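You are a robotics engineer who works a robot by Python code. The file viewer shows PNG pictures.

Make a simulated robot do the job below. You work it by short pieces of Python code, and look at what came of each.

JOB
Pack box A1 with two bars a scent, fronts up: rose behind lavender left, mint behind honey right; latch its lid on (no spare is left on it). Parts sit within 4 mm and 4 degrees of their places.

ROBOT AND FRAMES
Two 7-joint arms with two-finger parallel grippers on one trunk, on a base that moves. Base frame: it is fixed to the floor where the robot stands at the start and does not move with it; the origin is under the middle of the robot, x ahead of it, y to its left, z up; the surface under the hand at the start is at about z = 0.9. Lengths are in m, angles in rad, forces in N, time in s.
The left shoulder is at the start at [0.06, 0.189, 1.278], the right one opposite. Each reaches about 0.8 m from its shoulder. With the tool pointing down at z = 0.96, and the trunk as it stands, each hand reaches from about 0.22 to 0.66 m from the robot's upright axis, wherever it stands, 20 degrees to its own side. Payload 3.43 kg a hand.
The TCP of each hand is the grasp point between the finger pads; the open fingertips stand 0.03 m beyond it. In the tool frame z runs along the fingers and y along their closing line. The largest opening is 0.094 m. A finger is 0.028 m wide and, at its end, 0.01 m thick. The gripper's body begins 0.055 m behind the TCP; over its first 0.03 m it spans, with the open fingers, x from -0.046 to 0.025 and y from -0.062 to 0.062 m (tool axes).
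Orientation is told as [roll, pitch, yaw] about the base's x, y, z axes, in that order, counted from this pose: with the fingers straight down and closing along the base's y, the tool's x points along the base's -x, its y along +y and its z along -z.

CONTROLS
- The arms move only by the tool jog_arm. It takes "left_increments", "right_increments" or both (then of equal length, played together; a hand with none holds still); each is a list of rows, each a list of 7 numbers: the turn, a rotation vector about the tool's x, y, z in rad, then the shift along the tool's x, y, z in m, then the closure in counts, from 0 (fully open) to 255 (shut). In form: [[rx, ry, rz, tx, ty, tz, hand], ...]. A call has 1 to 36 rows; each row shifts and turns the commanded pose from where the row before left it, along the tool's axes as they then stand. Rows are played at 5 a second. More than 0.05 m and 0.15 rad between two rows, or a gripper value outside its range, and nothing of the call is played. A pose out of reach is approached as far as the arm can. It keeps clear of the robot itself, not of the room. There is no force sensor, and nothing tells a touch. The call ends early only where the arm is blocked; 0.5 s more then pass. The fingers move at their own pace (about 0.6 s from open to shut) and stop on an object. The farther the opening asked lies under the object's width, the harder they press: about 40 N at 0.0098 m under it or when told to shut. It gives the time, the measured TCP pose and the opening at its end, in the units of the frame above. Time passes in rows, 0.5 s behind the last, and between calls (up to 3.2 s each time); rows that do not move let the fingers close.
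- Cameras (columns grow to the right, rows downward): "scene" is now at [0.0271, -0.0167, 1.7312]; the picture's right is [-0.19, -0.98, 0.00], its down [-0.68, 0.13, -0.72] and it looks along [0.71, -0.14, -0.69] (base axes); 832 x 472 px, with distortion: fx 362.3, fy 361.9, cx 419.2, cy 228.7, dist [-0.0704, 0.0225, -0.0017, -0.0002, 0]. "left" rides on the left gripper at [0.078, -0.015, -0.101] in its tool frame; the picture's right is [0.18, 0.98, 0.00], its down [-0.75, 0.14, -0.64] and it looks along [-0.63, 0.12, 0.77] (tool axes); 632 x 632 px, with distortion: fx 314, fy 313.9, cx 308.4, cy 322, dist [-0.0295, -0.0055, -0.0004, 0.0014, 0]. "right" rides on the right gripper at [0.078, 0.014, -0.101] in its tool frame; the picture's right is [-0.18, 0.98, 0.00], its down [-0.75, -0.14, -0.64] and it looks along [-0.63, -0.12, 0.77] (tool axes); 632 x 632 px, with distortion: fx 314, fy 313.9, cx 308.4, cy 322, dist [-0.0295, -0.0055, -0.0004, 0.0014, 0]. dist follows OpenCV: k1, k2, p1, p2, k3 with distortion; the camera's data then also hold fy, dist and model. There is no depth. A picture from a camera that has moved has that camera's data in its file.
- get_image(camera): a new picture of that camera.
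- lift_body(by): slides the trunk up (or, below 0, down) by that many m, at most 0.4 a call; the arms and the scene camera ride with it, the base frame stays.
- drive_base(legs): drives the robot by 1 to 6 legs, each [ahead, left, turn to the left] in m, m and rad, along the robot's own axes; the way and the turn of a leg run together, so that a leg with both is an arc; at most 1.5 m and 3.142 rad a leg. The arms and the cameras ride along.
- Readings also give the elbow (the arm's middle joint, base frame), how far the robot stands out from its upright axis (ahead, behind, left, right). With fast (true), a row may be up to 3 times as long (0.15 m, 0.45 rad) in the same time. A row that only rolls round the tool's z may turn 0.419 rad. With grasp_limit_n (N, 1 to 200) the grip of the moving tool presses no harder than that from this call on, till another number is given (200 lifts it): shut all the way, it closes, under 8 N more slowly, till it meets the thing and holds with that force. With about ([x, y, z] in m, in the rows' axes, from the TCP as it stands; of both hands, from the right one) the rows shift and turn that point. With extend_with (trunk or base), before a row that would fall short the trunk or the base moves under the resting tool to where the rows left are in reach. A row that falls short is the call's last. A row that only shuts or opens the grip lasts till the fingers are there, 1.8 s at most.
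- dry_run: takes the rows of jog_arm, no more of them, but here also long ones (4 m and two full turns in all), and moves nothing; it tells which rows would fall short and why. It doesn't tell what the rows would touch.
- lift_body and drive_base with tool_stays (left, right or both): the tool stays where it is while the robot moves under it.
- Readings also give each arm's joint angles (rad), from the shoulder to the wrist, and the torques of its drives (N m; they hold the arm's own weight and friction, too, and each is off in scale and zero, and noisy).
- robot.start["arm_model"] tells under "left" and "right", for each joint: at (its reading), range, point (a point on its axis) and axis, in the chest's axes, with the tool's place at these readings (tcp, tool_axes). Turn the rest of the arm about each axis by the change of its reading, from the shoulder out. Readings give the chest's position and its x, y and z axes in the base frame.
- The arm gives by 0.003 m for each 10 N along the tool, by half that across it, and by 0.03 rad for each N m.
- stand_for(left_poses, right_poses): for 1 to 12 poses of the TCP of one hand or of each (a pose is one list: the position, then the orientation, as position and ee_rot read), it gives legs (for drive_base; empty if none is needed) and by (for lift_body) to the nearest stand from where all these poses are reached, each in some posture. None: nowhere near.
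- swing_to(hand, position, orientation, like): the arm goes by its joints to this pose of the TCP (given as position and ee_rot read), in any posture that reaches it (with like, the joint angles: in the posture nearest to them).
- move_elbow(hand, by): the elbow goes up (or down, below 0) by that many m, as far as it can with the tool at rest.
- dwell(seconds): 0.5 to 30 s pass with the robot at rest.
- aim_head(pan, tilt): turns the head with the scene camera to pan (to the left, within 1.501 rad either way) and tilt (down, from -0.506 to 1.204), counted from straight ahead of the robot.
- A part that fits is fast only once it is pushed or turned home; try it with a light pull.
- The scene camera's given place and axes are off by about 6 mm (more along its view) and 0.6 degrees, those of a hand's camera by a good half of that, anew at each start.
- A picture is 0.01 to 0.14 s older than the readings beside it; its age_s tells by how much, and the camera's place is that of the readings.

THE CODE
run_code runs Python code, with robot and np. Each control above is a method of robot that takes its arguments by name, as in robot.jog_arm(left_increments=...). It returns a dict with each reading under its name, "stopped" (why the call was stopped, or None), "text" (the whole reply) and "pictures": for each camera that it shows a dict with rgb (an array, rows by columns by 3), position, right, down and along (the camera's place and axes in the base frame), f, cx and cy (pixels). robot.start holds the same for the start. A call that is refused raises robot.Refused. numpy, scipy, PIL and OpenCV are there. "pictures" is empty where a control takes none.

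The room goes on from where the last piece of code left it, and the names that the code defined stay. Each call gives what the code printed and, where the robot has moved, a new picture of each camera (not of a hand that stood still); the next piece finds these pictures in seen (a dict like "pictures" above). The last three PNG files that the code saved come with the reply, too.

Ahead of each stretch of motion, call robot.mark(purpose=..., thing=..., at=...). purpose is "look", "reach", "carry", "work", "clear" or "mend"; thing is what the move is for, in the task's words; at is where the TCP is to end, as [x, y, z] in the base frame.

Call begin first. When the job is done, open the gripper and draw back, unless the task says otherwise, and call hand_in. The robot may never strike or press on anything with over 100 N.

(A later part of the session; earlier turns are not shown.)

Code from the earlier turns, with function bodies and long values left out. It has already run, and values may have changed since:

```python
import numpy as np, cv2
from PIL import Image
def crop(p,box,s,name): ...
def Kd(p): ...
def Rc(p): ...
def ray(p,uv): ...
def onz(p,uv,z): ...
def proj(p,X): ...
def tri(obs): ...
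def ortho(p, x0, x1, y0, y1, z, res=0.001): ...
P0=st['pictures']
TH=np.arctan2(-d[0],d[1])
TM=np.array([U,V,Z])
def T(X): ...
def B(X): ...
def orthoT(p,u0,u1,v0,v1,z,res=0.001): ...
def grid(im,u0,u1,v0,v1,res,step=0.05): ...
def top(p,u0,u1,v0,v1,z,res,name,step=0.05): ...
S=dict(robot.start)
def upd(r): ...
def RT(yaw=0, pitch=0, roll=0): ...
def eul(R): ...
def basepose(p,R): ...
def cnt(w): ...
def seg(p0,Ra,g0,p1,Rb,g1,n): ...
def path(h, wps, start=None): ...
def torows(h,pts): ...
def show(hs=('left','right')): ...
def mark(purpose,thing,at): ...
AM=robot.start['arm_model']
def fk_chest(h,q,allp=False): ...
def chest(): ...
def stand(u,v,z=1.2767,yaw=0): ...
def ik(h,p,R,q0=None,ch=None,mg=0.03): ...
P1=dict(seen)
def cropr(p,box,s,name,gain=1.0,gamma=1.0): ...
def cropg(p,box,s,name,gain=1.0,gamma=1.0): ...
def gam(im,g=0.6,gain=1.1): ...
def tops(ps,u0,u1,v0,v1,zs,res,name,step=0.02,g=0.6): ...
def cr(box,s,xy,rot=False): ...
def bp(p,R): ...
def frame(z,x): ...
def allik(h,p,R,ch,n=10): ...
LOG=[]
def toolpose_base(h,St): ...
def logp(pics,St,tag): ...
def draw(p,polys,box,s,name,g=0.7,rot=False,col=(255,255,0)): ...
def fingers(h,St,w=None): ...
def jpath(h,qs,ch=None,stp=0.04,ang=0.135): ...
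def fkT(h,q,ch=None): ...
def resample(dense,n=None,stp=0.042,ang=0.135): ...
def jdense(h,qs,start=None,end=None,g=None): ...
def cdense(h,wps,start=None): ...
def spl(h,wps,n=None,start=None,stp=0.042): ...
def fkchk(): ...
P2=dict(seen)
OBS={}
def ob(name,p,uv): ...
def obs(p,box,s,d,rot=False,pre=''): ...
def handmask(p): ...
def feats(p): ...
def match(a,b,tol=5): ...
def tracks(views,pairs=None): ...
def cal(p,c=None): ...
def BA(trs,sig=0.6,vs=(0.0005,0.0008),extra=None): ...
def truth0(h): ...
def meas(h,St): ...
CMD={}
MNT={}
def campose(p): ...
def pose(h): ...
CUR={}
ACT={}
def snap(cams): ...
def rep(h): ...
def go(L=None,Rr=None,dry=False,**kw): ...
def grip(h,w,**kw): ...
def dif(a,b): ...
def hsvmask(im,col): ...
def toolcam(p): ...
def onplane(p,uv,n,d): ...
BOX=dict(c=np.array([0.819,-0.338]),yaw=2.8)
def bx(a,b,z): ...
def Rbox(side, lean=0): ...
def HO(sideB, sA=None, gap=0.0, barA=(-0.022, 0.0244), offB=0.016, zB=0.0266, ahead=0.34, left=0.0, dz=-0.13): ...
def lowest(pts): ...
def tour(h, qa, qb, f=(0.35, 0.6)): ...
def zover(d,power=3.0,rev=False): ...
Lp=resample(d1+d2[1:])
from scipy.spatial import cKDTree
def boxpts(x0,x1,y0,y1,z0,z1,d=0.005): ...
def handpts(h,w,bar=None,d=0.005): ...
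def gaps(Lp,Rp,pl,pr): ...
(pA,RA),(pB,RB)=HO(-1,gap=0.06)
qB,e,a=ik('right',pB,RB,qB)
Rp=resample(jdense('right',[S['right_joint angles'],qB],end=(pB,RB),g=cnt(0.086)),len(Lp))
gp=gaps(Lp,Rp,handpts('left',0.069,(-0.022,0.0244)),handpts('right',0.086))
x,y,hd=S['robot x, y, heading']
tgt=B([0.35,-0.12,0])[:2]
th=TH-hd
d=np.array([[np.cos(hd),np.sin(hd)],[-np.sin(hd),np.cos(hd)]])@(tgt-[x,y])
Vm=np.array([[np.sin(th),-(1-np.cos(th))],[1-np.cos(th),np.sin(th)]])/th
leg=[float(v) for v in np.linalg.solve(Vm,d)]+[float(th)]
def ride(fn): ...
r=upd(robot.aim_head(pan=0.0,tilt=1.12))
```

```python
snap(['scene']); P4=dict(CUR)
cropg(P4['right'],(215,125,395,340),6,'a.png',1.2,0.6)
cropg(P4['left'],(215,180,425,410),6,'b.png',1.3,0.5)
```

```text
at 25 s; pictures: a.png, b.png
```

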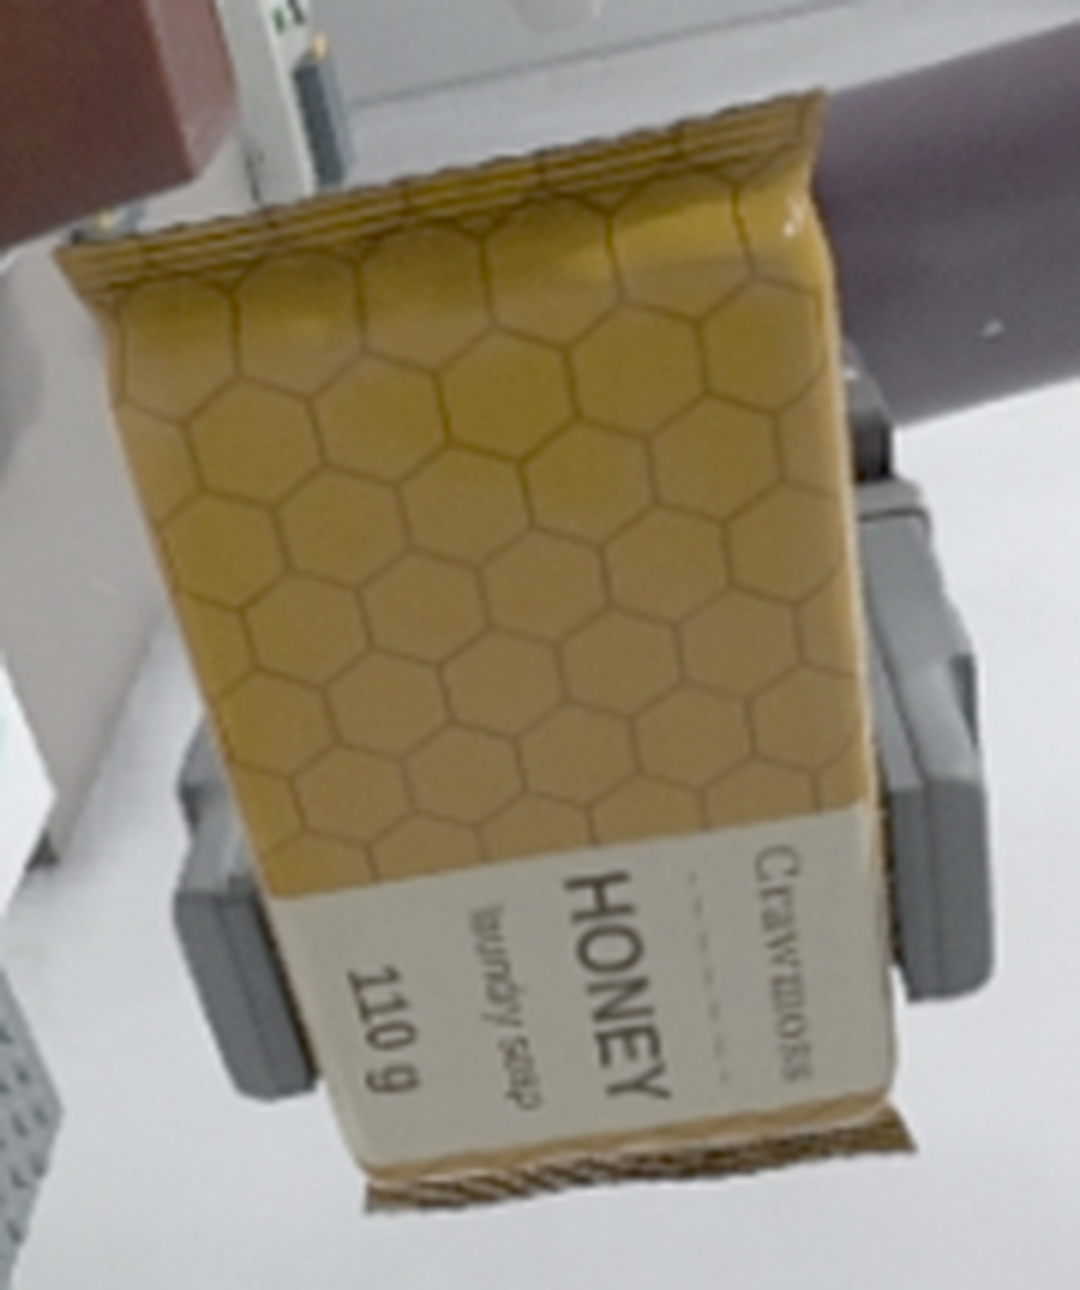

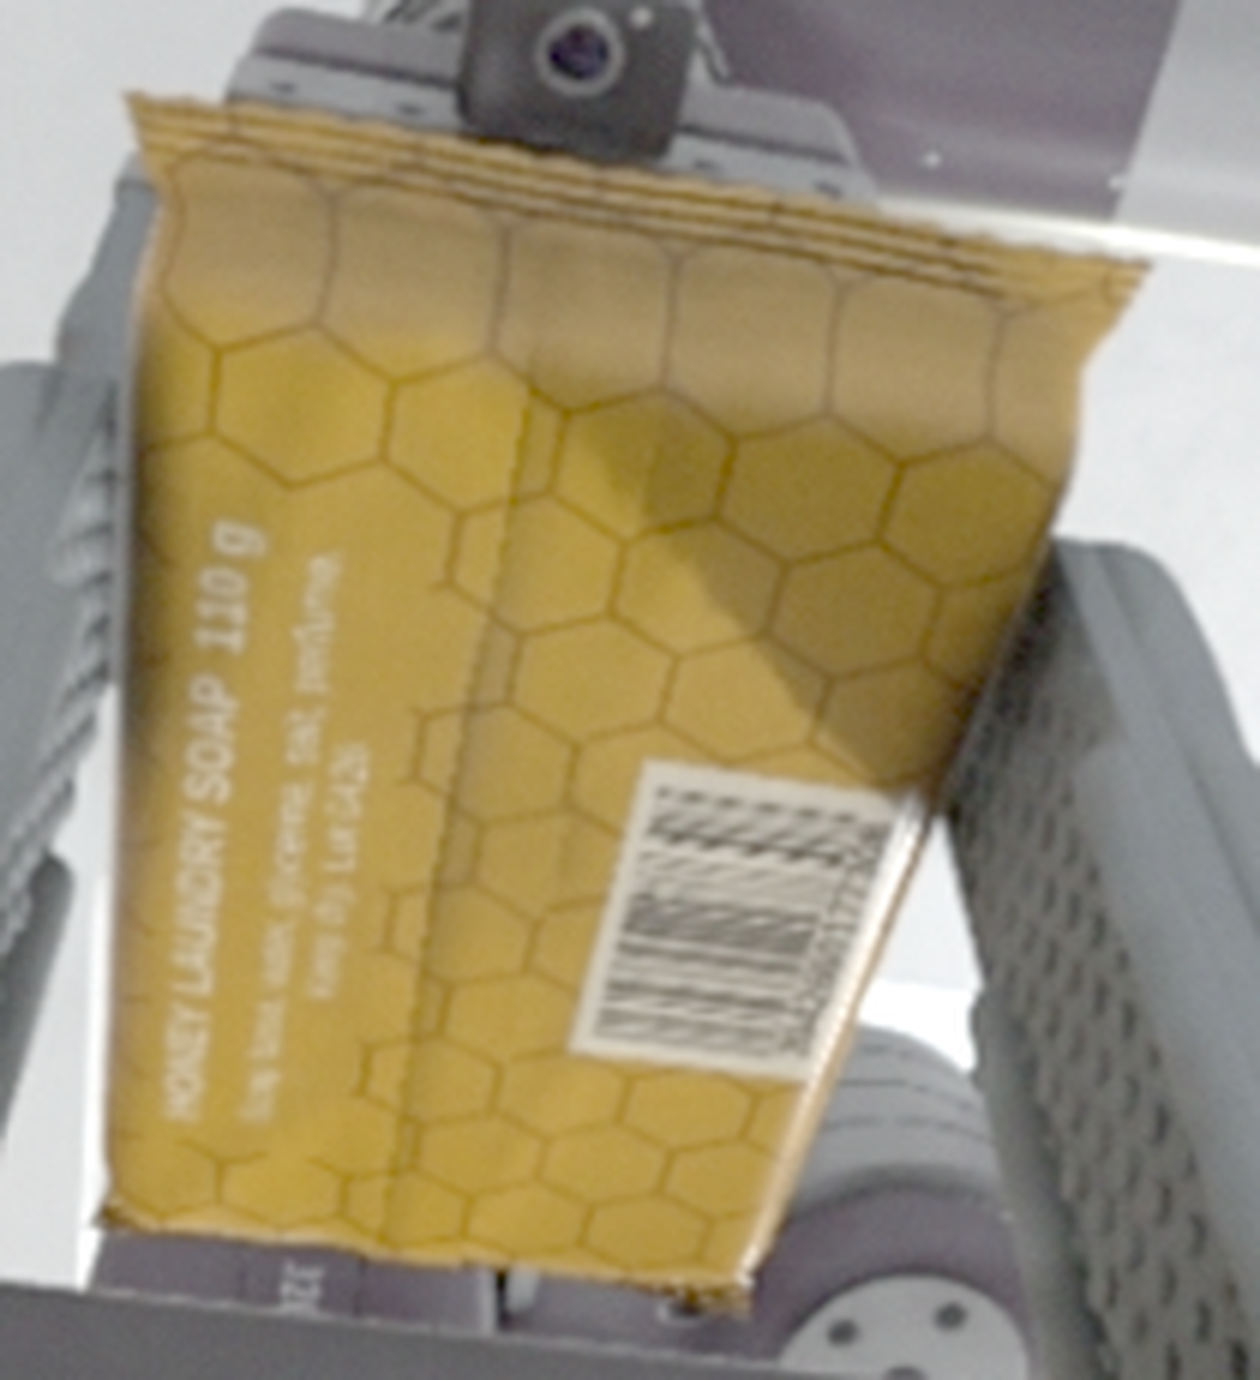

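```python
obs(P4['left'],(215,180,425,410),6,dict(fb=(123,93),ft=(1153,263),nb=(95,1225),nt=(750,1312)),pre='ho')
obs(P4['right'],(215,125,395,340),6,dict(nb=(52,250),nt=(828,90),fb=(365,1213),ft=(917,1152)),pre='ho')
def barframe(C4):
    # C4: corners a+ b+, a+ b-, a- b-, a- b+
    c=C4.mean(0); a=(C4[0]+C4[1]-C4[2]-C4[3])/2; b=(C4[0]+C4[3]-C4[1]-C4[2])/2; return c,a,b
def rep4():
    C4=T(np.array([tri([(cal(p),uv) for p,uv in OBS['ho'+k]])[0] for k in('ft','fb','nb','nt')])); c,a,b=barframe(C4)
    print([tri([(cal(p),uv) for p,uv in OBS['ho'+k]])[1] for k in('ft','fb','nb','nt')])
    for h in('left','right'):
        p,R=ACT[h]; print(h,R.T@(c-p),R.T@a,R.T@b)
rep4()
lv=[p for p in LOG if p['cam']=='left']; print([(p['tag'],np.round(campose(p)[0],3)) for p in lv])
views=[P1['scene'],P4['scene'],P0['left'],P1['left'],P2['left'],P0['right'],P1['right'],P4['right']]
TR=tracks(views)
X,dv,vl=BA(list(OBS.values())+TR,vs=(0.0007,0.0012))
for p,d in zip(vl,dv): print(p['cam'],p['tag'],np.round(d[:3]*1e3,2),np.round(np.degrees(d[3:]),3))
rep4()
for h in('left','right'): print(toolcam(CUR[h])['position'])
```

```text
[[array([-1.7, -3.3]), array([ 1.1, -1.9])], [array([ 2.7, -2.5]), array([-1.5, -1.2])], [array([-1.6, -1.1]), array([ 1.7, -1.3])], [array([ 1.3, -0.4]), array([-1.5, -0.4])]]
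left [-0.0223 -0.0001  0.0276] [0.1125 0.     0.0083] [0.0007 0.0704 0.0001]
right [-0.0155 -0.0021  0.0837] [-0.1125  0.0001 -0.0093] [-0.0007  0.0704  0.0001]
[('0', array([0.374, 0.267, 1.094])), ('1', array([0.378, 0.541, 1.197])), ('2', array([0.423, 0.317, 1.057])), ('3', array([0.421, 0.318, 0.944])), ('4', array([0.456, 0.349, 0.966])), ('5', array([0.487, 0.378, 0.96 ])), ('6', array([0.487, 0.38 , 0.936])), ('7', array([0.488, 0.379, 0.935])), ('8', array([0.341, 0.126, 1.147])), ('10', array([0.344, 0.125, 1.195])), ('11', array([ 0.724, -0.095,  1.197]))]
111 57 70 25 59 43 46 8 35 6 4 62 48 41 59 48 2 22 101 19 0 12 27 2 12 43 8 71 median px 0.13241664393262267 90% 0.4590298124909378 1427
scene [ 5.5 -0.9 -2. ] [-0.16  0.05  0.43] +- [1.6 2.2 1.5] [0.14 0.11 0.08]
left [-0.5 -4.   2.7] [-0.05 -0.05  0.04] +- [0.6 0.7 0.9] [0.09 0.08 0.07]
right [ 2.3 -0.6  2.1] [ 0.2  -0.03 -0.07] +- [0.9 0.9 0.8] [0.09 0.1  0.08]
left 0 [ 0.02  0.09 -0.28] [-0.015  0.007 -0.019]
right 0 [0.01 0.07 0.47] [-0.008 -0.021 -0.023]
left 2 [ 0.04 -0.43  0.74] [ 0.005 -0.03   0.031]
left 1 [ 0.06  0.43 -0.3 ] [-0.009  0.025 -0.01 ]
scene 1 [ 0.03 -0.05  0.22] [0.006 0.021 0.016]
right 1 [ 0.26  0.13 -0.46] [0.011 0.042 0.025]
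right 2 [-0.17  0.07  0.03] [-0.004 -0.008 -0.003]
left 11 [-0.12 -0.45 -0.06] [ 0.014 -0.003  0.001]
right 11 [ 0.03 -0.4   0.02] [ 0.009 -0.012 -0.003]
scene 12 [ 0.07  0.05 -0.23] [-0.01  -0.019 -0.006]
[[array([-0.5, -1. ]), array([ 0.3, -0.5])], [array([ 0.5, -0.4]), array([-0.2, -0.2])], [array([-0.6, -0.4]), array([ 0.7, -0.5])], [array([ 0.2, -0.1]), array([-0.3, -0.1])]]
left [-0.0227 -0.0002  0.0277] [ 0.1153 -0.0006  0.0024] [0.0007 0.0698 0.0002]
right [-0.0151 -0.0022  0.0836] [-0.1153 -0.0005 -0.0034] [-0.0007  0.0698  0.    ]
[ 0.0787 -0.015  -0.0963]
[ 0.0763  0.0164 -0.099 ]
at 25 s; pictures: none, as the robot has not moved
```

```python
for k,x in zip(OBS,X): print(k,T(x),end='; ')
XT=T(X[len(OBS):]); m=(XT[:,2]<0.906)&(XT[:,1]<0.22)&(XT[:,0]<0.41); print('\ntable',XT[m][:,2])
p,R=CMD['right']; pa,Ra=ACT['right']
tgt=pa+Ra@np.array([0.0008,-0.0020,0.0574])+(p-pa)*0.5
Rp=path('right',[(tgt-R[:,2]*0.018,None,None,0.022),(tgt,None,None,0.01)])
print(gaps([CMD['left']+(0,)],Rp,handpts('left',0.069),handpts('right',0.086)))
if go(None,Rp,dry=True):
    mark('reach','honey bar',tgt)
    go(None,Rp)
```

```text
hA [0.3812 0.241  0.9094]; hB [0.3893 0.355  0.9093]; hC [0.4583 0.3501 0.9062]; hD [0.4497 0.2358 0.9107]; hb1 [0.4265 0.2786 0.916 ]; hb2 [0.4285 0.311  0.916 ]; hb3 [0.45   0.3094 0.9162]; hb4 [0.4479 0.2774 0.9163]; labBL [ 0.7259 -0.3221  0.9856]; labBR [ 0.7285 -0.3648  0.9854]; hofb [ 0.7589 -0.1216  1.161 ]; hoft [ 0.7593 -0.1246  1.2309]; honb [ 0.6424 -0.1229  1.1621]; hont [ 0.6431 -0.121   1.2317]; 
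table [0.9003 0.9011 0.9007 0.9011 0.9005]
[0.033 0.017 0.012 0.012]
4 every row is in reach
right at [ 0.6844 -0.1487  1.1952] ypr [ 0.1  0.1 90. ] act-cmd [-1.6  0.1 -1.3] [-0.1   0.18 -0.03] read-act [-1.1 -0.4  0.7] w 0.0865 q [0.175, 0.712, 0.534, 2.021, -1.745, -1.548, 1.445]
at 27 s; pictures: scene, right
```

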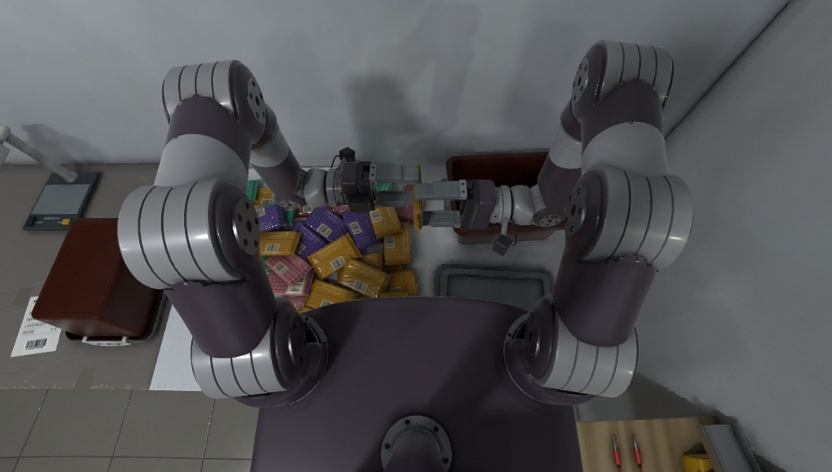

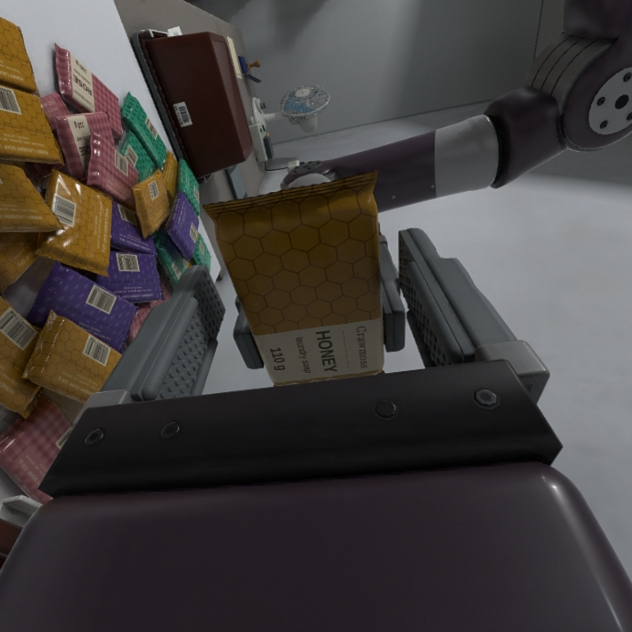

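```python
ZT=0.9007
mark('reach','honey bar',CMD['right'][0])
grip('right',0.0,grasp_limit_n=25)
if 0.065<S['right_gripper_width']<0.072:
    mark('clear','honey bar',CMD['left'][0])
    grip('left',0.084)
snap(['right']); cropg(CUR['right'],(185,155,425,400),5,'a.png',1.2,0.6)
```

```text
right at [ 0.6842 -0.149   1.1956] ypr [ 0.1  0.2 90.1] act-cmd [-1.8 -0.1 -0.9] [0.05 0.32 0.01] read-act [-1.1 -0.3  0.7] w 0.0686 q [0.175, 0.714, 0.534, 2.021, -1.747, -1.55, 1.447]
left at [ 0.7243 -0.096   1.1965] ypr [179.8  -0.1  90. ] act-cmd [-1.3 -1.1 -1.1] [-0.08  0.21 -0.23] read-act [-0.3 -1.2 -0.3] w 0.0844 q [0.129, 0.541, 0.841, 1.665, -1.702, -1.583, -1.477]
at 29 s; pictures: scene, right, left, a.png
```

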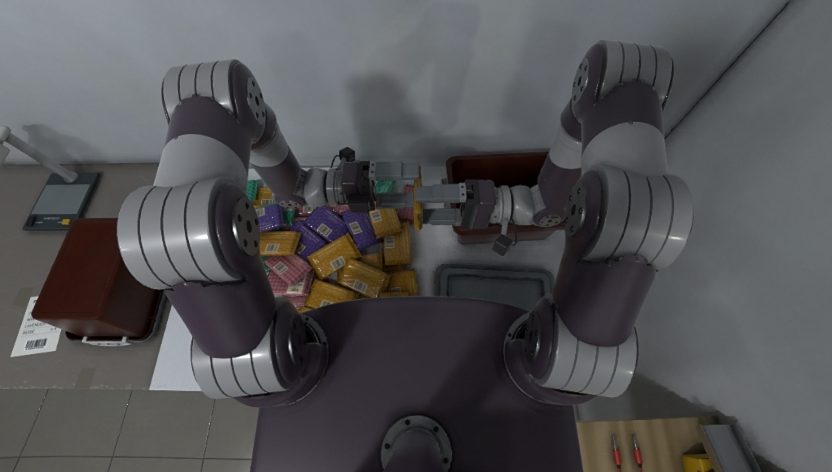

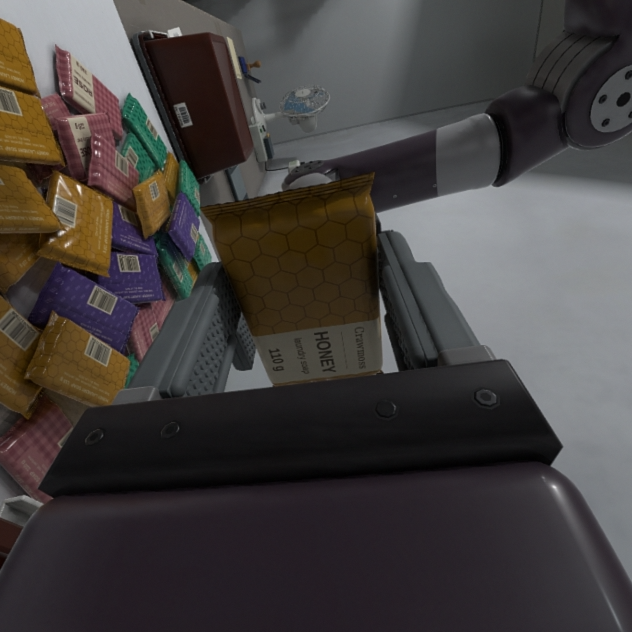

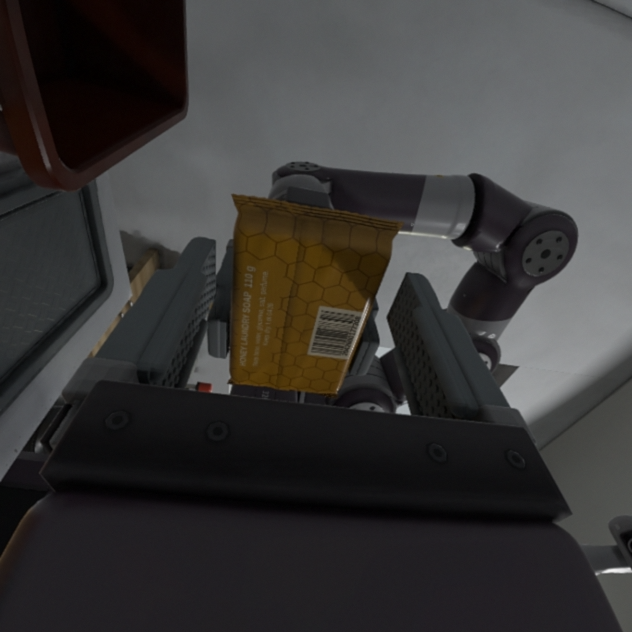

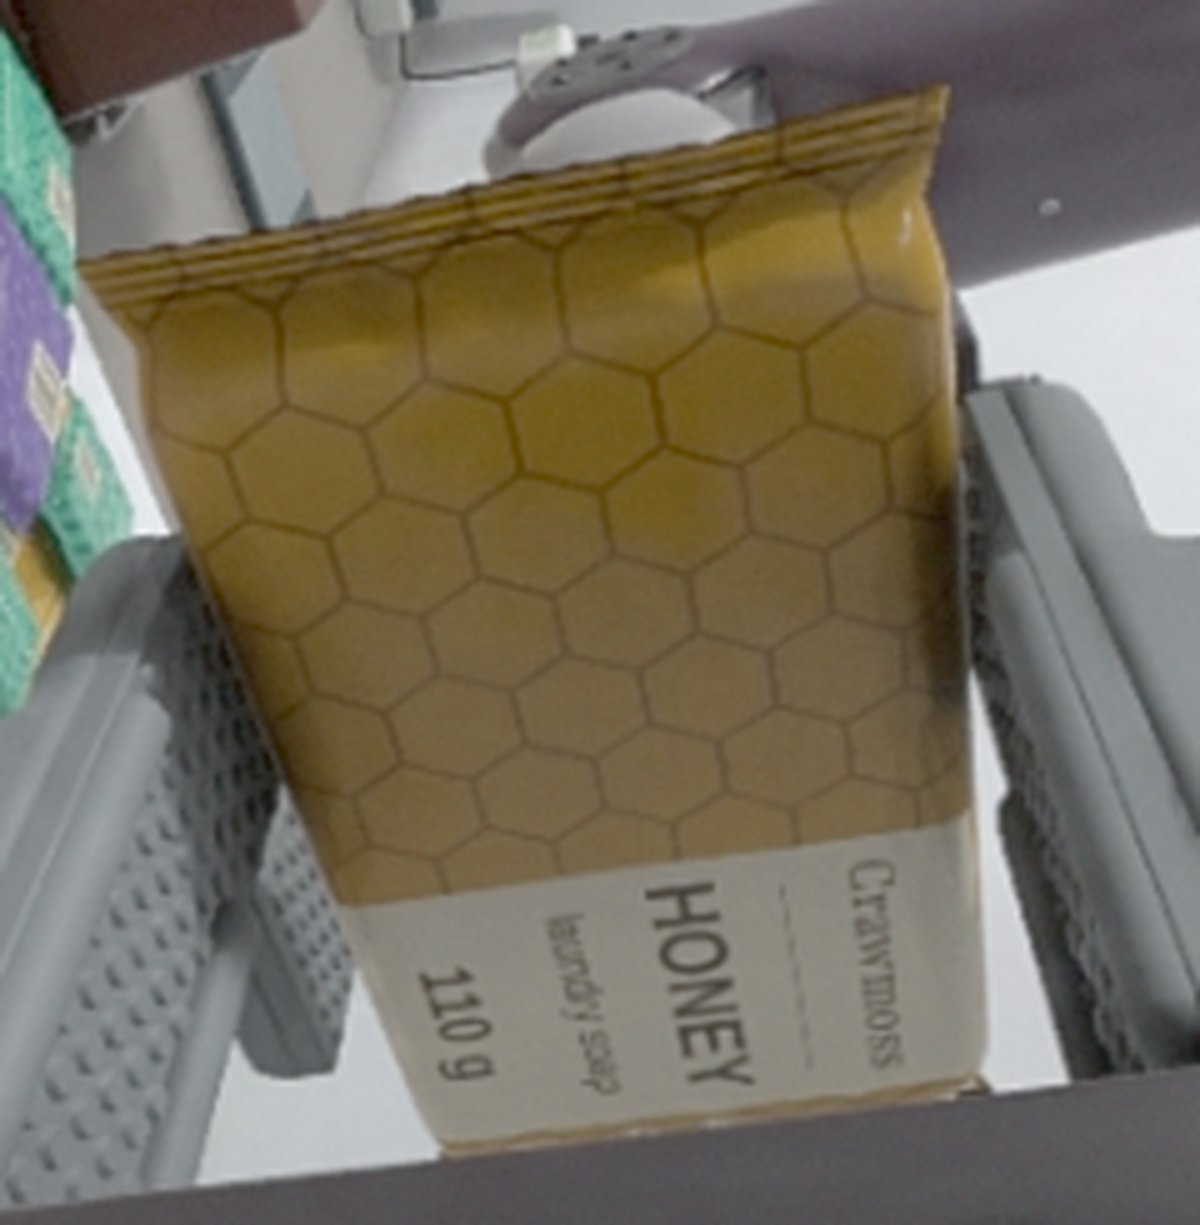

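```python
P5=dict(CUR)
def maps(p,u0,u1,v0,v1,res):
    q=cal(p); o=T(q['position']); R=TM@Rc(q)
    xs=np.arange(u1,u0,-res); ys=np.arange(v1,v0,-res); Xg,Yg=np.meshgrid(xs,ys,indexing='ij')
    base=(np.stack([Xg-o[0],Yg-o[1],np.zeros_like(Xg)-o[2]],-1)@R).astype('f4'); dz=R[2].astype('f4'); k1,k2,p1,p2,k3=[np.float32(x) for x in p['dist']]
    def f(z):
        c=base+(np.asarray(z,'f4')[...,None]*dz); x=c[...,0]/c[...,2]; y=c[...,1]/c[...,2]; r2=x*x+y*y; ff=1+k1*r2+k2*r2*r2
        u=(x*ff+2*p1*x*y+p2*(r2+2*x*x))*np.float32(p['f'])+np.float32(p['cx']); v=(y*ff+p1*(r2+2*y*y)+2*p2*x*y)*np.float32(p['fy'])+np.float32(p['cy'])
        bad=(c[...,2]<=0)|(r2>2.6); u[bad]=-10; return u,v
    return f
def sweep(views,u0,u1,v0,v1,res=0.001,zs=np.arange(0.898,1.0,0.001),win=4.0,blur=0.9,topk=3):
    fs=[maps(p,u0,u1,v0,v1,res) for p in views]; ms=[p.get('mask',None) if p.get('mask',None) is not None else handmask(p) for p in views]
    ims=[np.log(p['rgb'].astype('f4')+20) for p in views]; vol=[]
    gb=lambda a,s:cv2.GaussianBlur(a,(0,0),s)
    for z in zs:
        W=[];Mk=[]
        for f,im,m in zip(fs,ims,ms):
            u,v=f(z); w=gb(cv2.remap(im,u,v,cv2.INTER_LINEAR),blur); w=w-gb(w,5); W.append((w,gb((w*w).sum(2),win)+2e-4)); Mk.append(cv2.remap(m,u,v,cv2.INTER_NEAREST)>0)
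        sc=[]
        for i in range(len(W)):
            for j in range(i+1,len(W)):
                if np.linalg.norm(views[i]['position']-views[j]['position'])<0.035: continue
                sc.append(np.where(Mk[i]&Mk[j],gb((W[i][0]*W[j][0]).sum(2),win)/np.sqrt(W[i][1]*W[j][1]),0))
        sc=np.array(sc); k=min(topk,len(sc)); vol.append(np.partition(sc,-k,axis=0)[-k:].mean(0))
    vol=np.array(vol); H=zs[vol.argmax(0)]; return H.astype('f4'),vol.max(0),fs,ms
import time; t=time.time()
HR=(0.47,1.0,-0.16,0.5)
views=[P1['scene'],P4['scene'],P1['left'],P2['left'],P0['left'],P1['right'],P0['right'],P4['right'],P5['right']]
H,Cf,fs,ms=sweep(views,*HR,zs=np.arange(0.898,1.0,0.0015),topk=4); print(time.time()-t)
Hm=cv2.medianBlur(H,5)
def hcol(H,Cf,z0=0.9,z1=1.0,th=0.5):
    c=cv2.applyColorMap(np.clip((H-z0)/(z1-z0)*255,0,255).astype('u1'),cv2.COLORMAP_TURBO)[...,::-1].copy(); c[Cf<th]=40; return c
up=lambda a,s:cv2.resize(a,None,fx=s,fy=s,interpolation=cv2.INTER_CUBIC)
Image.fromarray(grid(up(hcol(Hm,Cf),2),*HR,0.0005)).save('a.png')
u,v=fs[0](Hm); Image.fromarray(grid(up(gam(cv2.remap(views[0]['rgb'],u,v,cv2.INTER_CUBIC),0.8),2),*HR,0.0005)).save('b.png')
im=np.rot90(P5['right']['rgb'][20:480,0:230],-1)[::-1,::-1]; Image.fromarray(up(gam(np.ascontiguousarray(im),0.7),3.5)).save('c.png')
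```

```text
82.86800050735474
at 29 s; pictures: a.png, b.png, c.png
```

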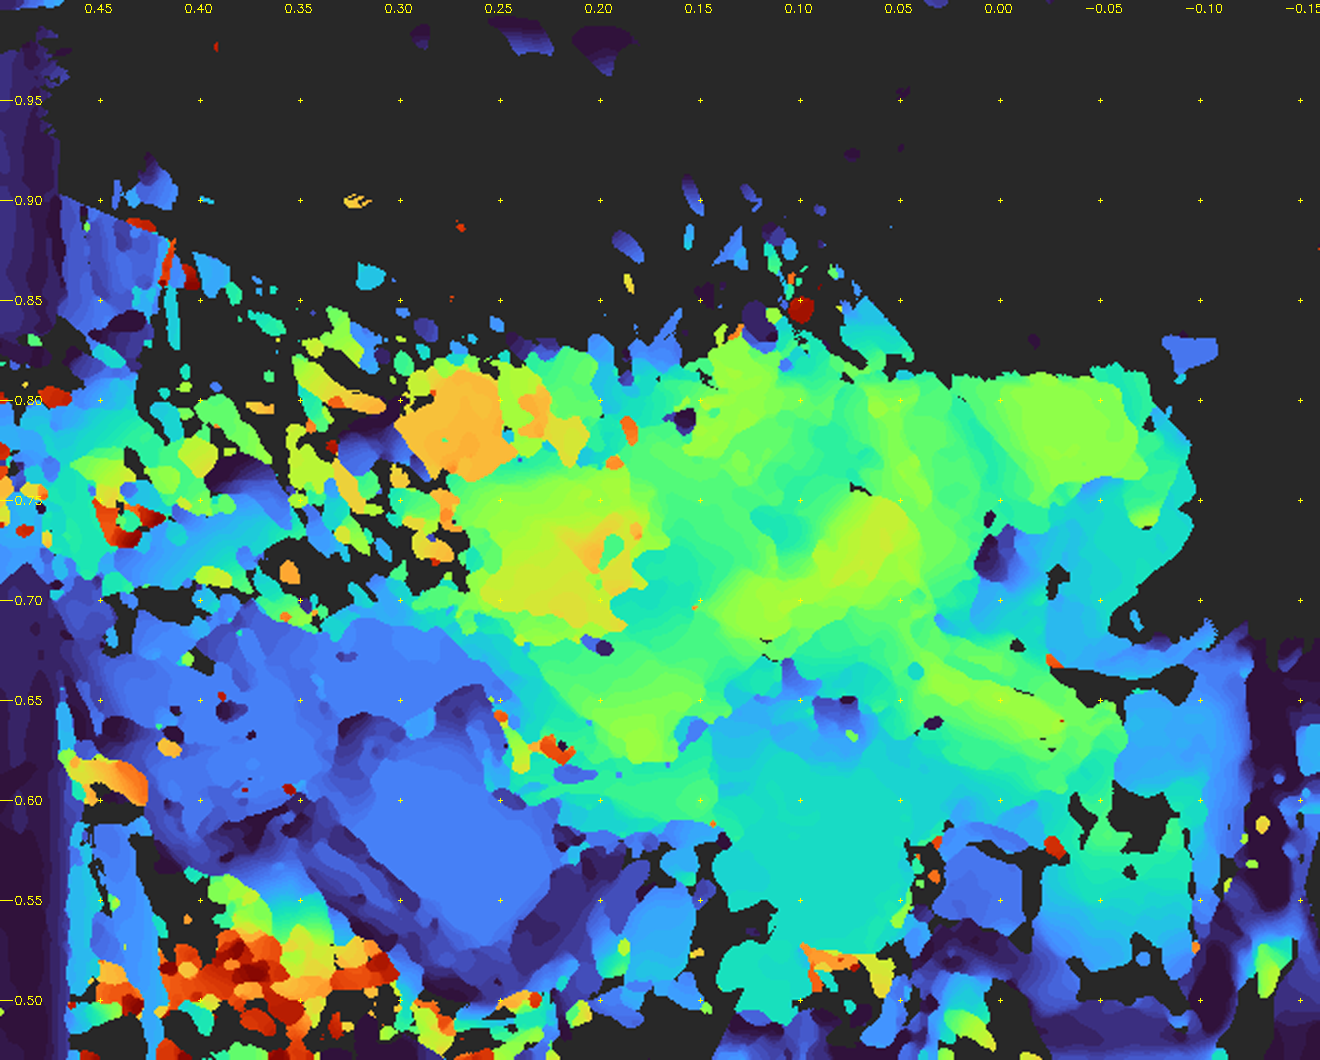

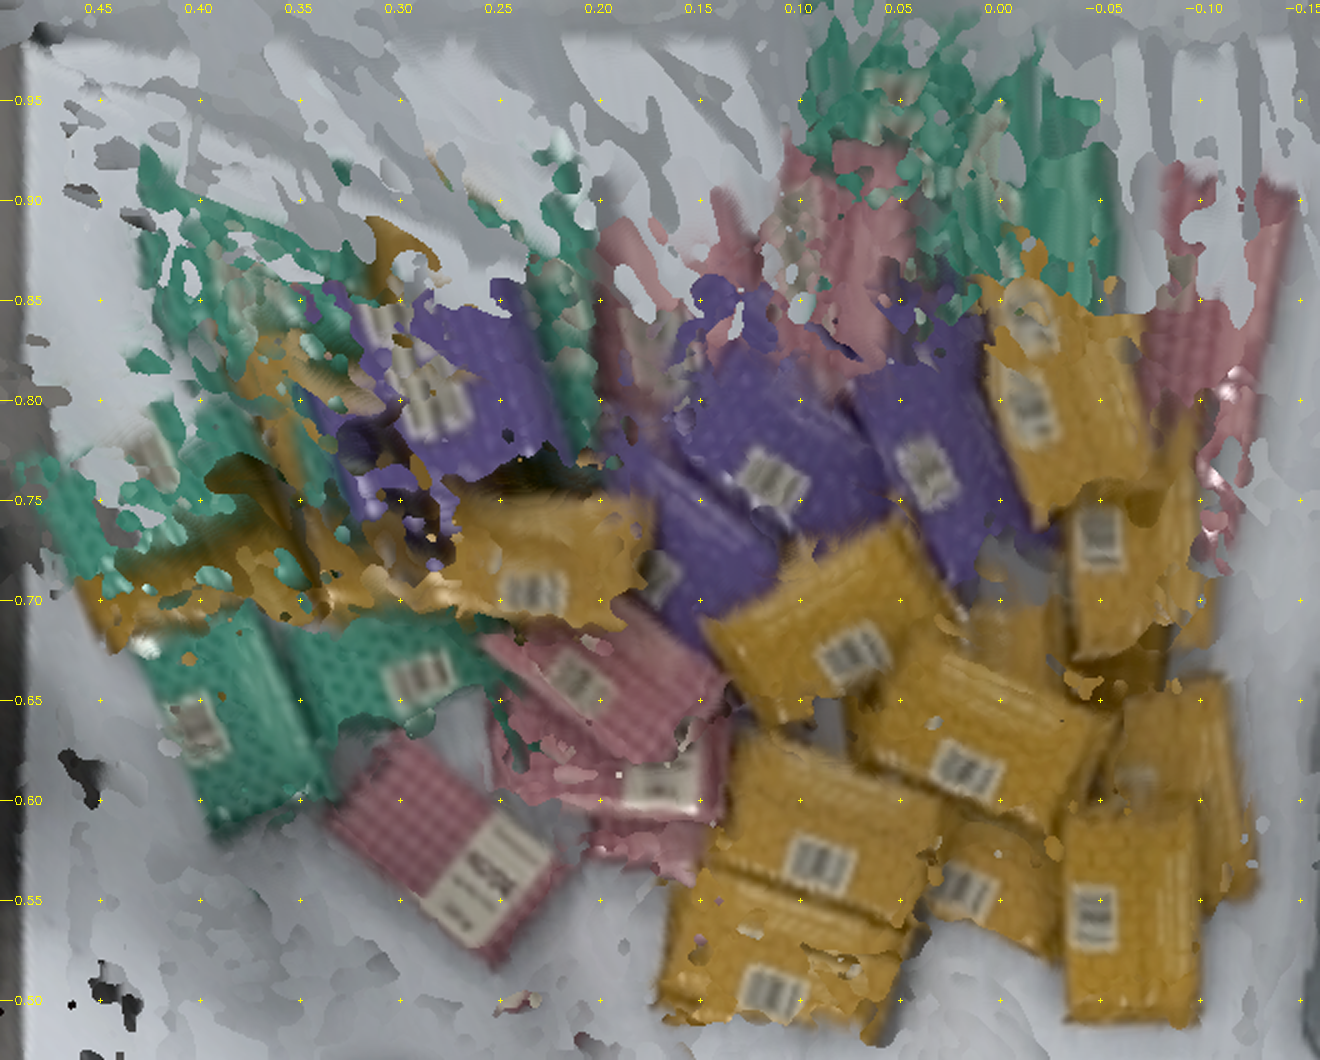

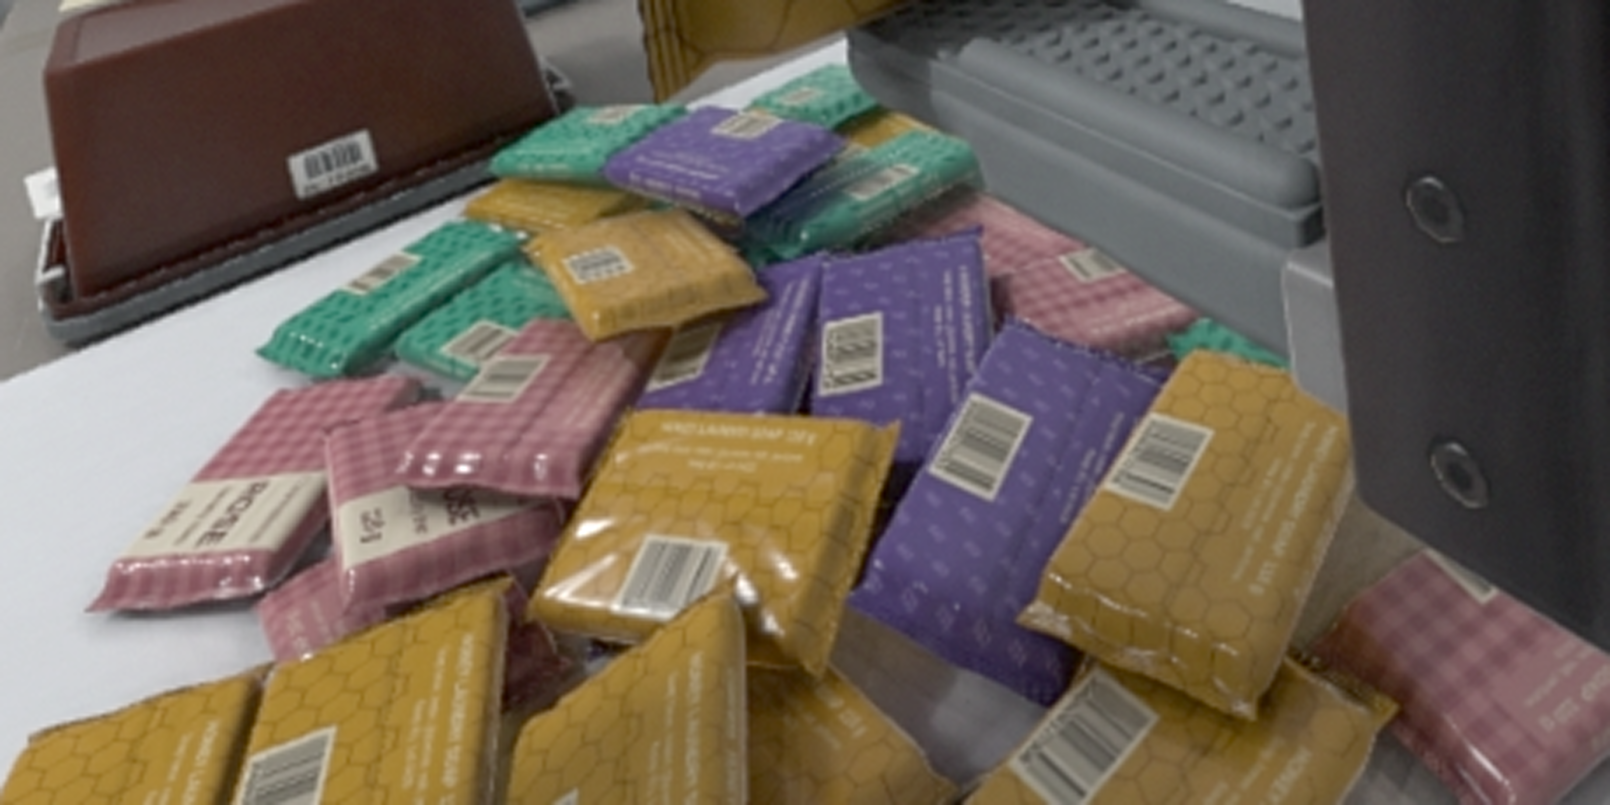

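```python
def extent(pts,cloud):
    W=np.array([cloud@R.T+p for p,R,g in pts]); return W
def clear_report(pts,cloud,name):
    W=extent(pts,cloud); print(name,'min z',np.round(W[...,2].min(1),3),'max u',W[...,0].max().round(3),'v',W[...,1].min().round(3),W[...,1].max().round(3))
def leave(h,back,p1,R1,g=None,power=3.0,qseed=None):
    p,R=CMD[h]; pb=p-R[:,2]*back
    qb=ik(h,pb,R)[0]; yaw=eul(R1)[0]
    seed=[0,0.9,0.3,1.3,0,0.6,np.radians(yaw)*(1 if h=='left' else -1)] if qseed is None else qseed
    q1,e,a=ik(h,p1,R1,seed); print(h,'q1',q1,round(e,4),round(a,2))
    d1=cdense(h,[(pb,None)]); d2=zover(jdense(h,tour(h,qb,q1),start=d1[-1],end=(np.array(p1),R1),g=g),power,rev=True)
    return d1,d2
def join2(dl,dr,n1=2):
    a=resample(dl[0],n1); b=resample(dr[0],n1); n=max(len(resample(dl[1])),len(resample(dr[1])))
    return a+resample(dl[1],n),b+resample(dr[1],n)
barB=(-0.0165,0.0262)
Rh=Rbox(-1,-4); ph=bx(-0.037,-0.059,1.075)-Rh@np.array([barB[0],0,barB[1]])
Rm=RT(-60); pm=np.array([0.745,0.42,1.07])+0.022*Rm[:,0]
Lp,Rp=join2(leave('left',0.035,pm,Rm),leave('right',0.02,ph,Rh))
cl=handpts('left',0.084); cR=handpts('right',0.069,barB)
print(gaps(Lp,Rp,cl,cR)); clear_report(Lp,cl,'L'); clear_report(Rp,cR,'R')
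go(Lp,Rp,dry=True)
```

```text
left q1 [ 0.8685  0.9002  0.2704  1.2778  0.0003  0.6928 -1.9164] 0.0 0.01
right q1 [ 0.1925  0.5502  0.4025  1.7211 -0.0324  0.5357  1.3583] 0.0 0.0
[0.018 0.045 0.049 0.06  0.079 0.103 0.131 0.161 0.197 0.239 0.279 0.322 0.356 0.383 0.41  0.426 0.442 0.459 0.478 0.498 0.523 0.554 0.59  0.627
 0.662]
L min z [1.141 1.141 1.141 1.14  1.14  1.14  1.14  1.14  1.14  1.139 1.137 1.135 1.133 1.131 1.128 1.125 1.121 1.116 1.109 1.101 1.094 1.084 1.071 1.056
 1.04 ] max u 0.982 v -0.108 0.532
R min z [1.147 1.147 1.147 1.147 1.147 1.147 1.147 1.146 1.144 1.143 1.142 1.14  1.139 1.137 1.135 1.133 1.131 1.127 1.123 1.117 1.111 1.105 1.099 1.089
 1.065] max u 0.94 v -0.478 -0.124
25 every row is in reach
at 29 s; pictures: scene
```

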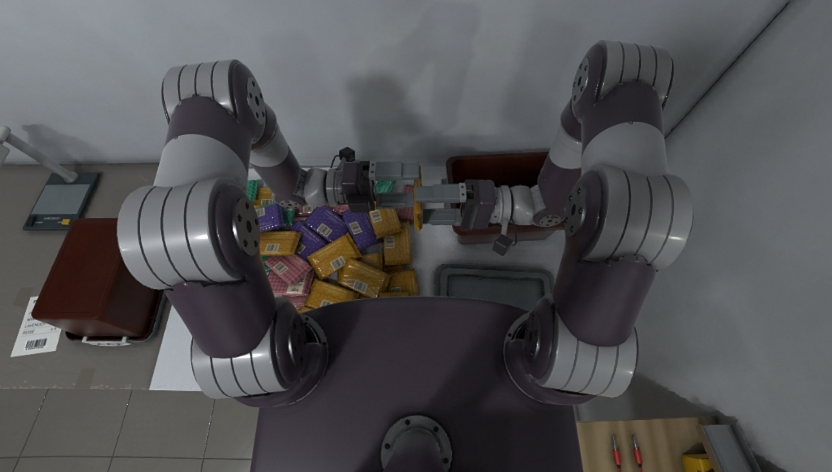

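```python
def pullin(h,d,k=0.45):
    c,C=chest(); sh=(c+C@np.array(AM[h]['point'][0]))[:2]; out=[]
    e=[(p-0.205*R[:,2])[:2]-sh for p,R,g in d]; e=[x/np.linalg.norm(x) for x in e]
    r=np.array([(p[:2]-sh)@x for (p,R,g),x in zip(d,e)]); rl=np.linspace(r[0],r[-1],len(d))
    return [(p+np.r_[x*(k-1)*max(ri-li,0),0],R,g) for (p,R,g),x,ri,li in zip(d,e,r,rl)]
def leave(h,back,p1,R1,g=None,power=3.0,qseed=None,k=0.45):
    p,R=CMD[h]; pb=p-R[:,2]*back
    qb=ik(h,pb,R)[0]; yaw=eul(R1)[0]
    seed=[0,0.9,0.3,1.3,0,0.6,np.radians(yaw)*(1 if h=='left' else -1)] if qseed is None else qseed
    q1,e,a=ik(h,p1,R1,seed); print(h,'q1',q1,round(e,4),round(a,2))
    d1=cdense(h,[(pb,None)]); d2=zover(pullin(h,jdense(h,tour(h,qb,q1),start=d1[-1],end=(np.array(p1),R1),g=g),k),power,rev=True)
    return d1,d2
Lp,Rp=join2(leave('left',0.035,pm,Rm),leave('right',0.02,ph,Rh))
gp=gaps(Lp,Rp,cl,cR); print(gp); clear_report(Lp,cl,'L'); clear_report(Rp,cR,'R')
if go(Lp,Rp,dry=True) and gp[1:].min()>0.03 and extent(Lp,cl)[...,0].max()<0.93:
    mark('carry','honey bar',ph)
    go(Lp,Rp); snap(['scene']); P6=dict(CUR)
```

```text
left q1 [ 0.8685  0.9002  0.2704  1.2778  0.0003  0.6928 -1.9164] 0.0 0.01
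right q1 [ 0.1925  0.5502  0.4025  1.7211 -0.0324  0.5357  1.3583] 0.0 0.0
[0.018 0.045 0.043 0.049 0.062 0.082 0.105 0.131 0.161 0.198 0.234 0.274 0.305 0.329 0.356 0.372 0.39  0.41  0.434 0.461 0.494 0.532 0.577 0.622
 0.662]
L min z [1.141 1.141 1.141 1.14  1.14  1.14  1.14  1.14  1.14  1.139 1.137 1.135 1.133 1.131 1.128 1.125 1.121 1.116 1.109 1.101 1.094 1.084 1.071 1.056
 1.04 ] max u 0.893 v -0.108 0.532
R min z [1.147 1.147 1.147 1.147 1.147 1.147 1.147 1.146 1.144 1.143 1.142 1.14  1.139 1.137 1.135 1.133 1.131 1.127 1.123 1.117 1.111 1.105 1.099 1.089
 1.065] max u 0.853 v -0.467 -0.124
25 every row is in reach
left at [0.7398 0.4363 1.0671] ypr [-60.2  -0.1  -0.6] act-cmd [ 5.8 -2.8 -2.9] [-0.4   0.49 -0.21] read-act [ 1.2 -0.8 -1.1] w 0.0844 q [0.853, 0.969, 0.185, 1.319, -0.003, 0.675, -1.904]
right at [ 0.7877 -0.3857  1.101 ] ypr [-87.2  -0.3  -4.2] act-cmd [ 1.7 -3.5 -0.2] [-0.27  0.15 -0.02] read-act [-1.5  1.6  1.2] w 0.0686 q [0.201, 0.597, 0.354, 1.749, -0.042, 0.51, 1.358]
at 35 s; pictures: scene, right, left
```

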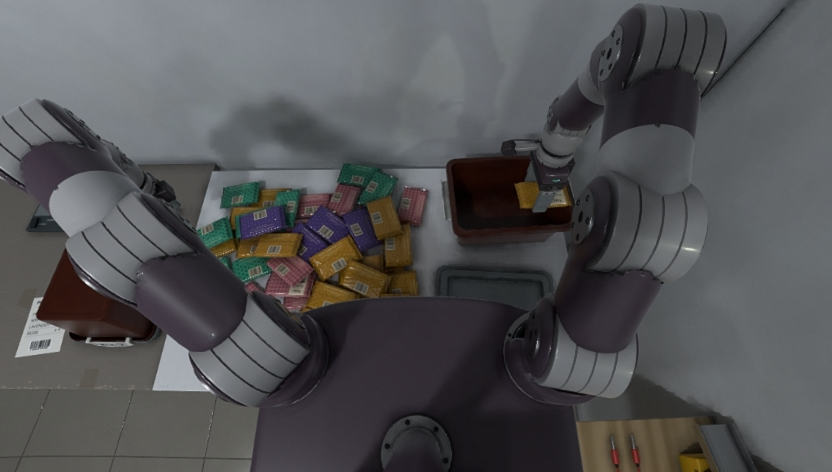

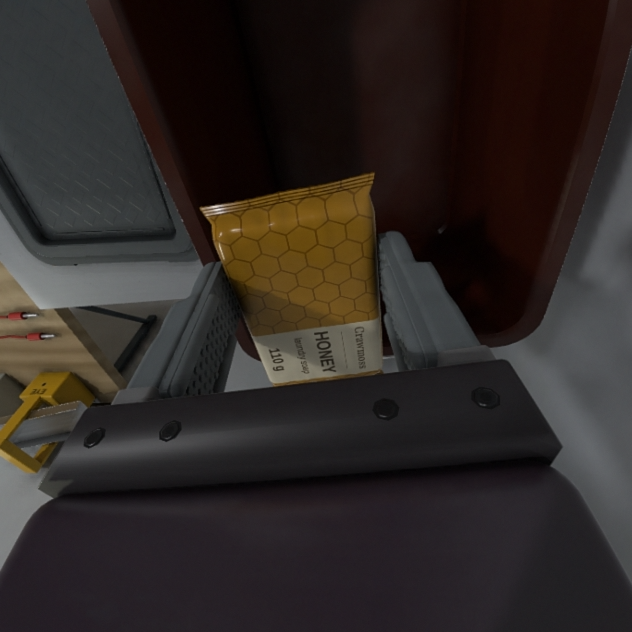

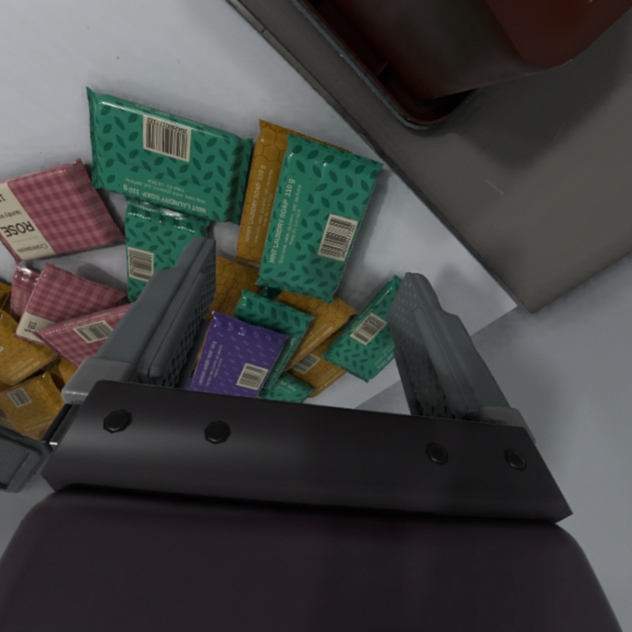

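```python
def rrect(a,b,r,z,n=8,m=12):
    # half sizes: a along u, b along v ; box-local points
    P=[]
    for k,(sa,sb) in enumerate([(1,1),(-1,1),(-1,-1),(1,-1)]):
        for t in np.linspace(k*np.pi/2,(k+1)*np.pi/2,n): P.append([sa*(a-r)+r*np.cos(t),sb*(b-r)+r*np.sin(t),z])
    P=np.array(P+[P[0]]); out=[]
    for p,q in zip(P[:-1],P[1:]):
        k=max(1,int(np.linalg.norm(q-p)/0.006)); out+=[p+(q-p)*s for s in np.arange(k)/k]
    return np.array(out+[P[0]])
def place(P,c=None,yaw=None):
    c=BOX['c'] if c is None else c; t=np.radians(BOX['yaw'] if yaw is None else yaw)
    return np.c_[c[0]+P[:,0]*np.cos(t)-P[:,1]*np.sin(t),c[1]+P[:,0]*np.sin(t)+P[:,1]*np.cos(t),P[:,2]]
def drawT(p,polys,box,s,name=None,g=0.5,rot=False,gain=1.2,cols=None):
    q=cal(p); im=gam(p['rgb'],g,gain)[box[1]:box[3],box[0]:box[2]]; im=cv2.resize(im,None,fx=s,fy=s,interpolation=cv2.INTER_CUBIC)
    cols=cols or [(255,255,0),(0,255,255),(0,255,0),(255,0,255),(255,128,0)]
    for i,P in enumerate(polys):
        W=B(P); c=(W-q['position'])@Rc(q); ok=(c[:,2]>0.01)&((c[:,0]**2+c[:,1]**2)/c[:,2]**2<2.6)
        uv=(proj(q,W)-np.array(box[:2])+0.5)*s-0.5
        for k in range(len(uv)-1):
            if ok[k] and ok[k+1] and k%2==0: cv2.line(im,tuple(np.round(uv[k]*16).astype(int).tolist()),tuple(np.round(uv[k+1]*16).astype(int).tolist()),cols[i%len(cols)],1,cv2.LINE_AA,4)
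    if rot: im=np.ascontiguousarray(im[::-1,::-1])
    if name: Image.fromarray(im).save(name)
    return im
def boxpolys(): return [place(rrect(0.105,0.1435,0.022,1.034)),place(rrect(0.094,0.1325,0.013,1.034)),place(rrect(0.0825,0.121,0.012,0.904)),place(rrect(0.105,0.1435,0.022,1.017))]
drawT(P6['right'],boxpolys(),(0,0,632,420),2.5,'a.png',g=0.4)
drawT(P6['scene'],boxpolys(),(430,135,590,255),9,'b.png')
drawT(P4['left'],boxpolys(),(0,0,220,220),5,'c.png')
```

```text
at 35 s; pictures: a.png, b.png, c.png
```

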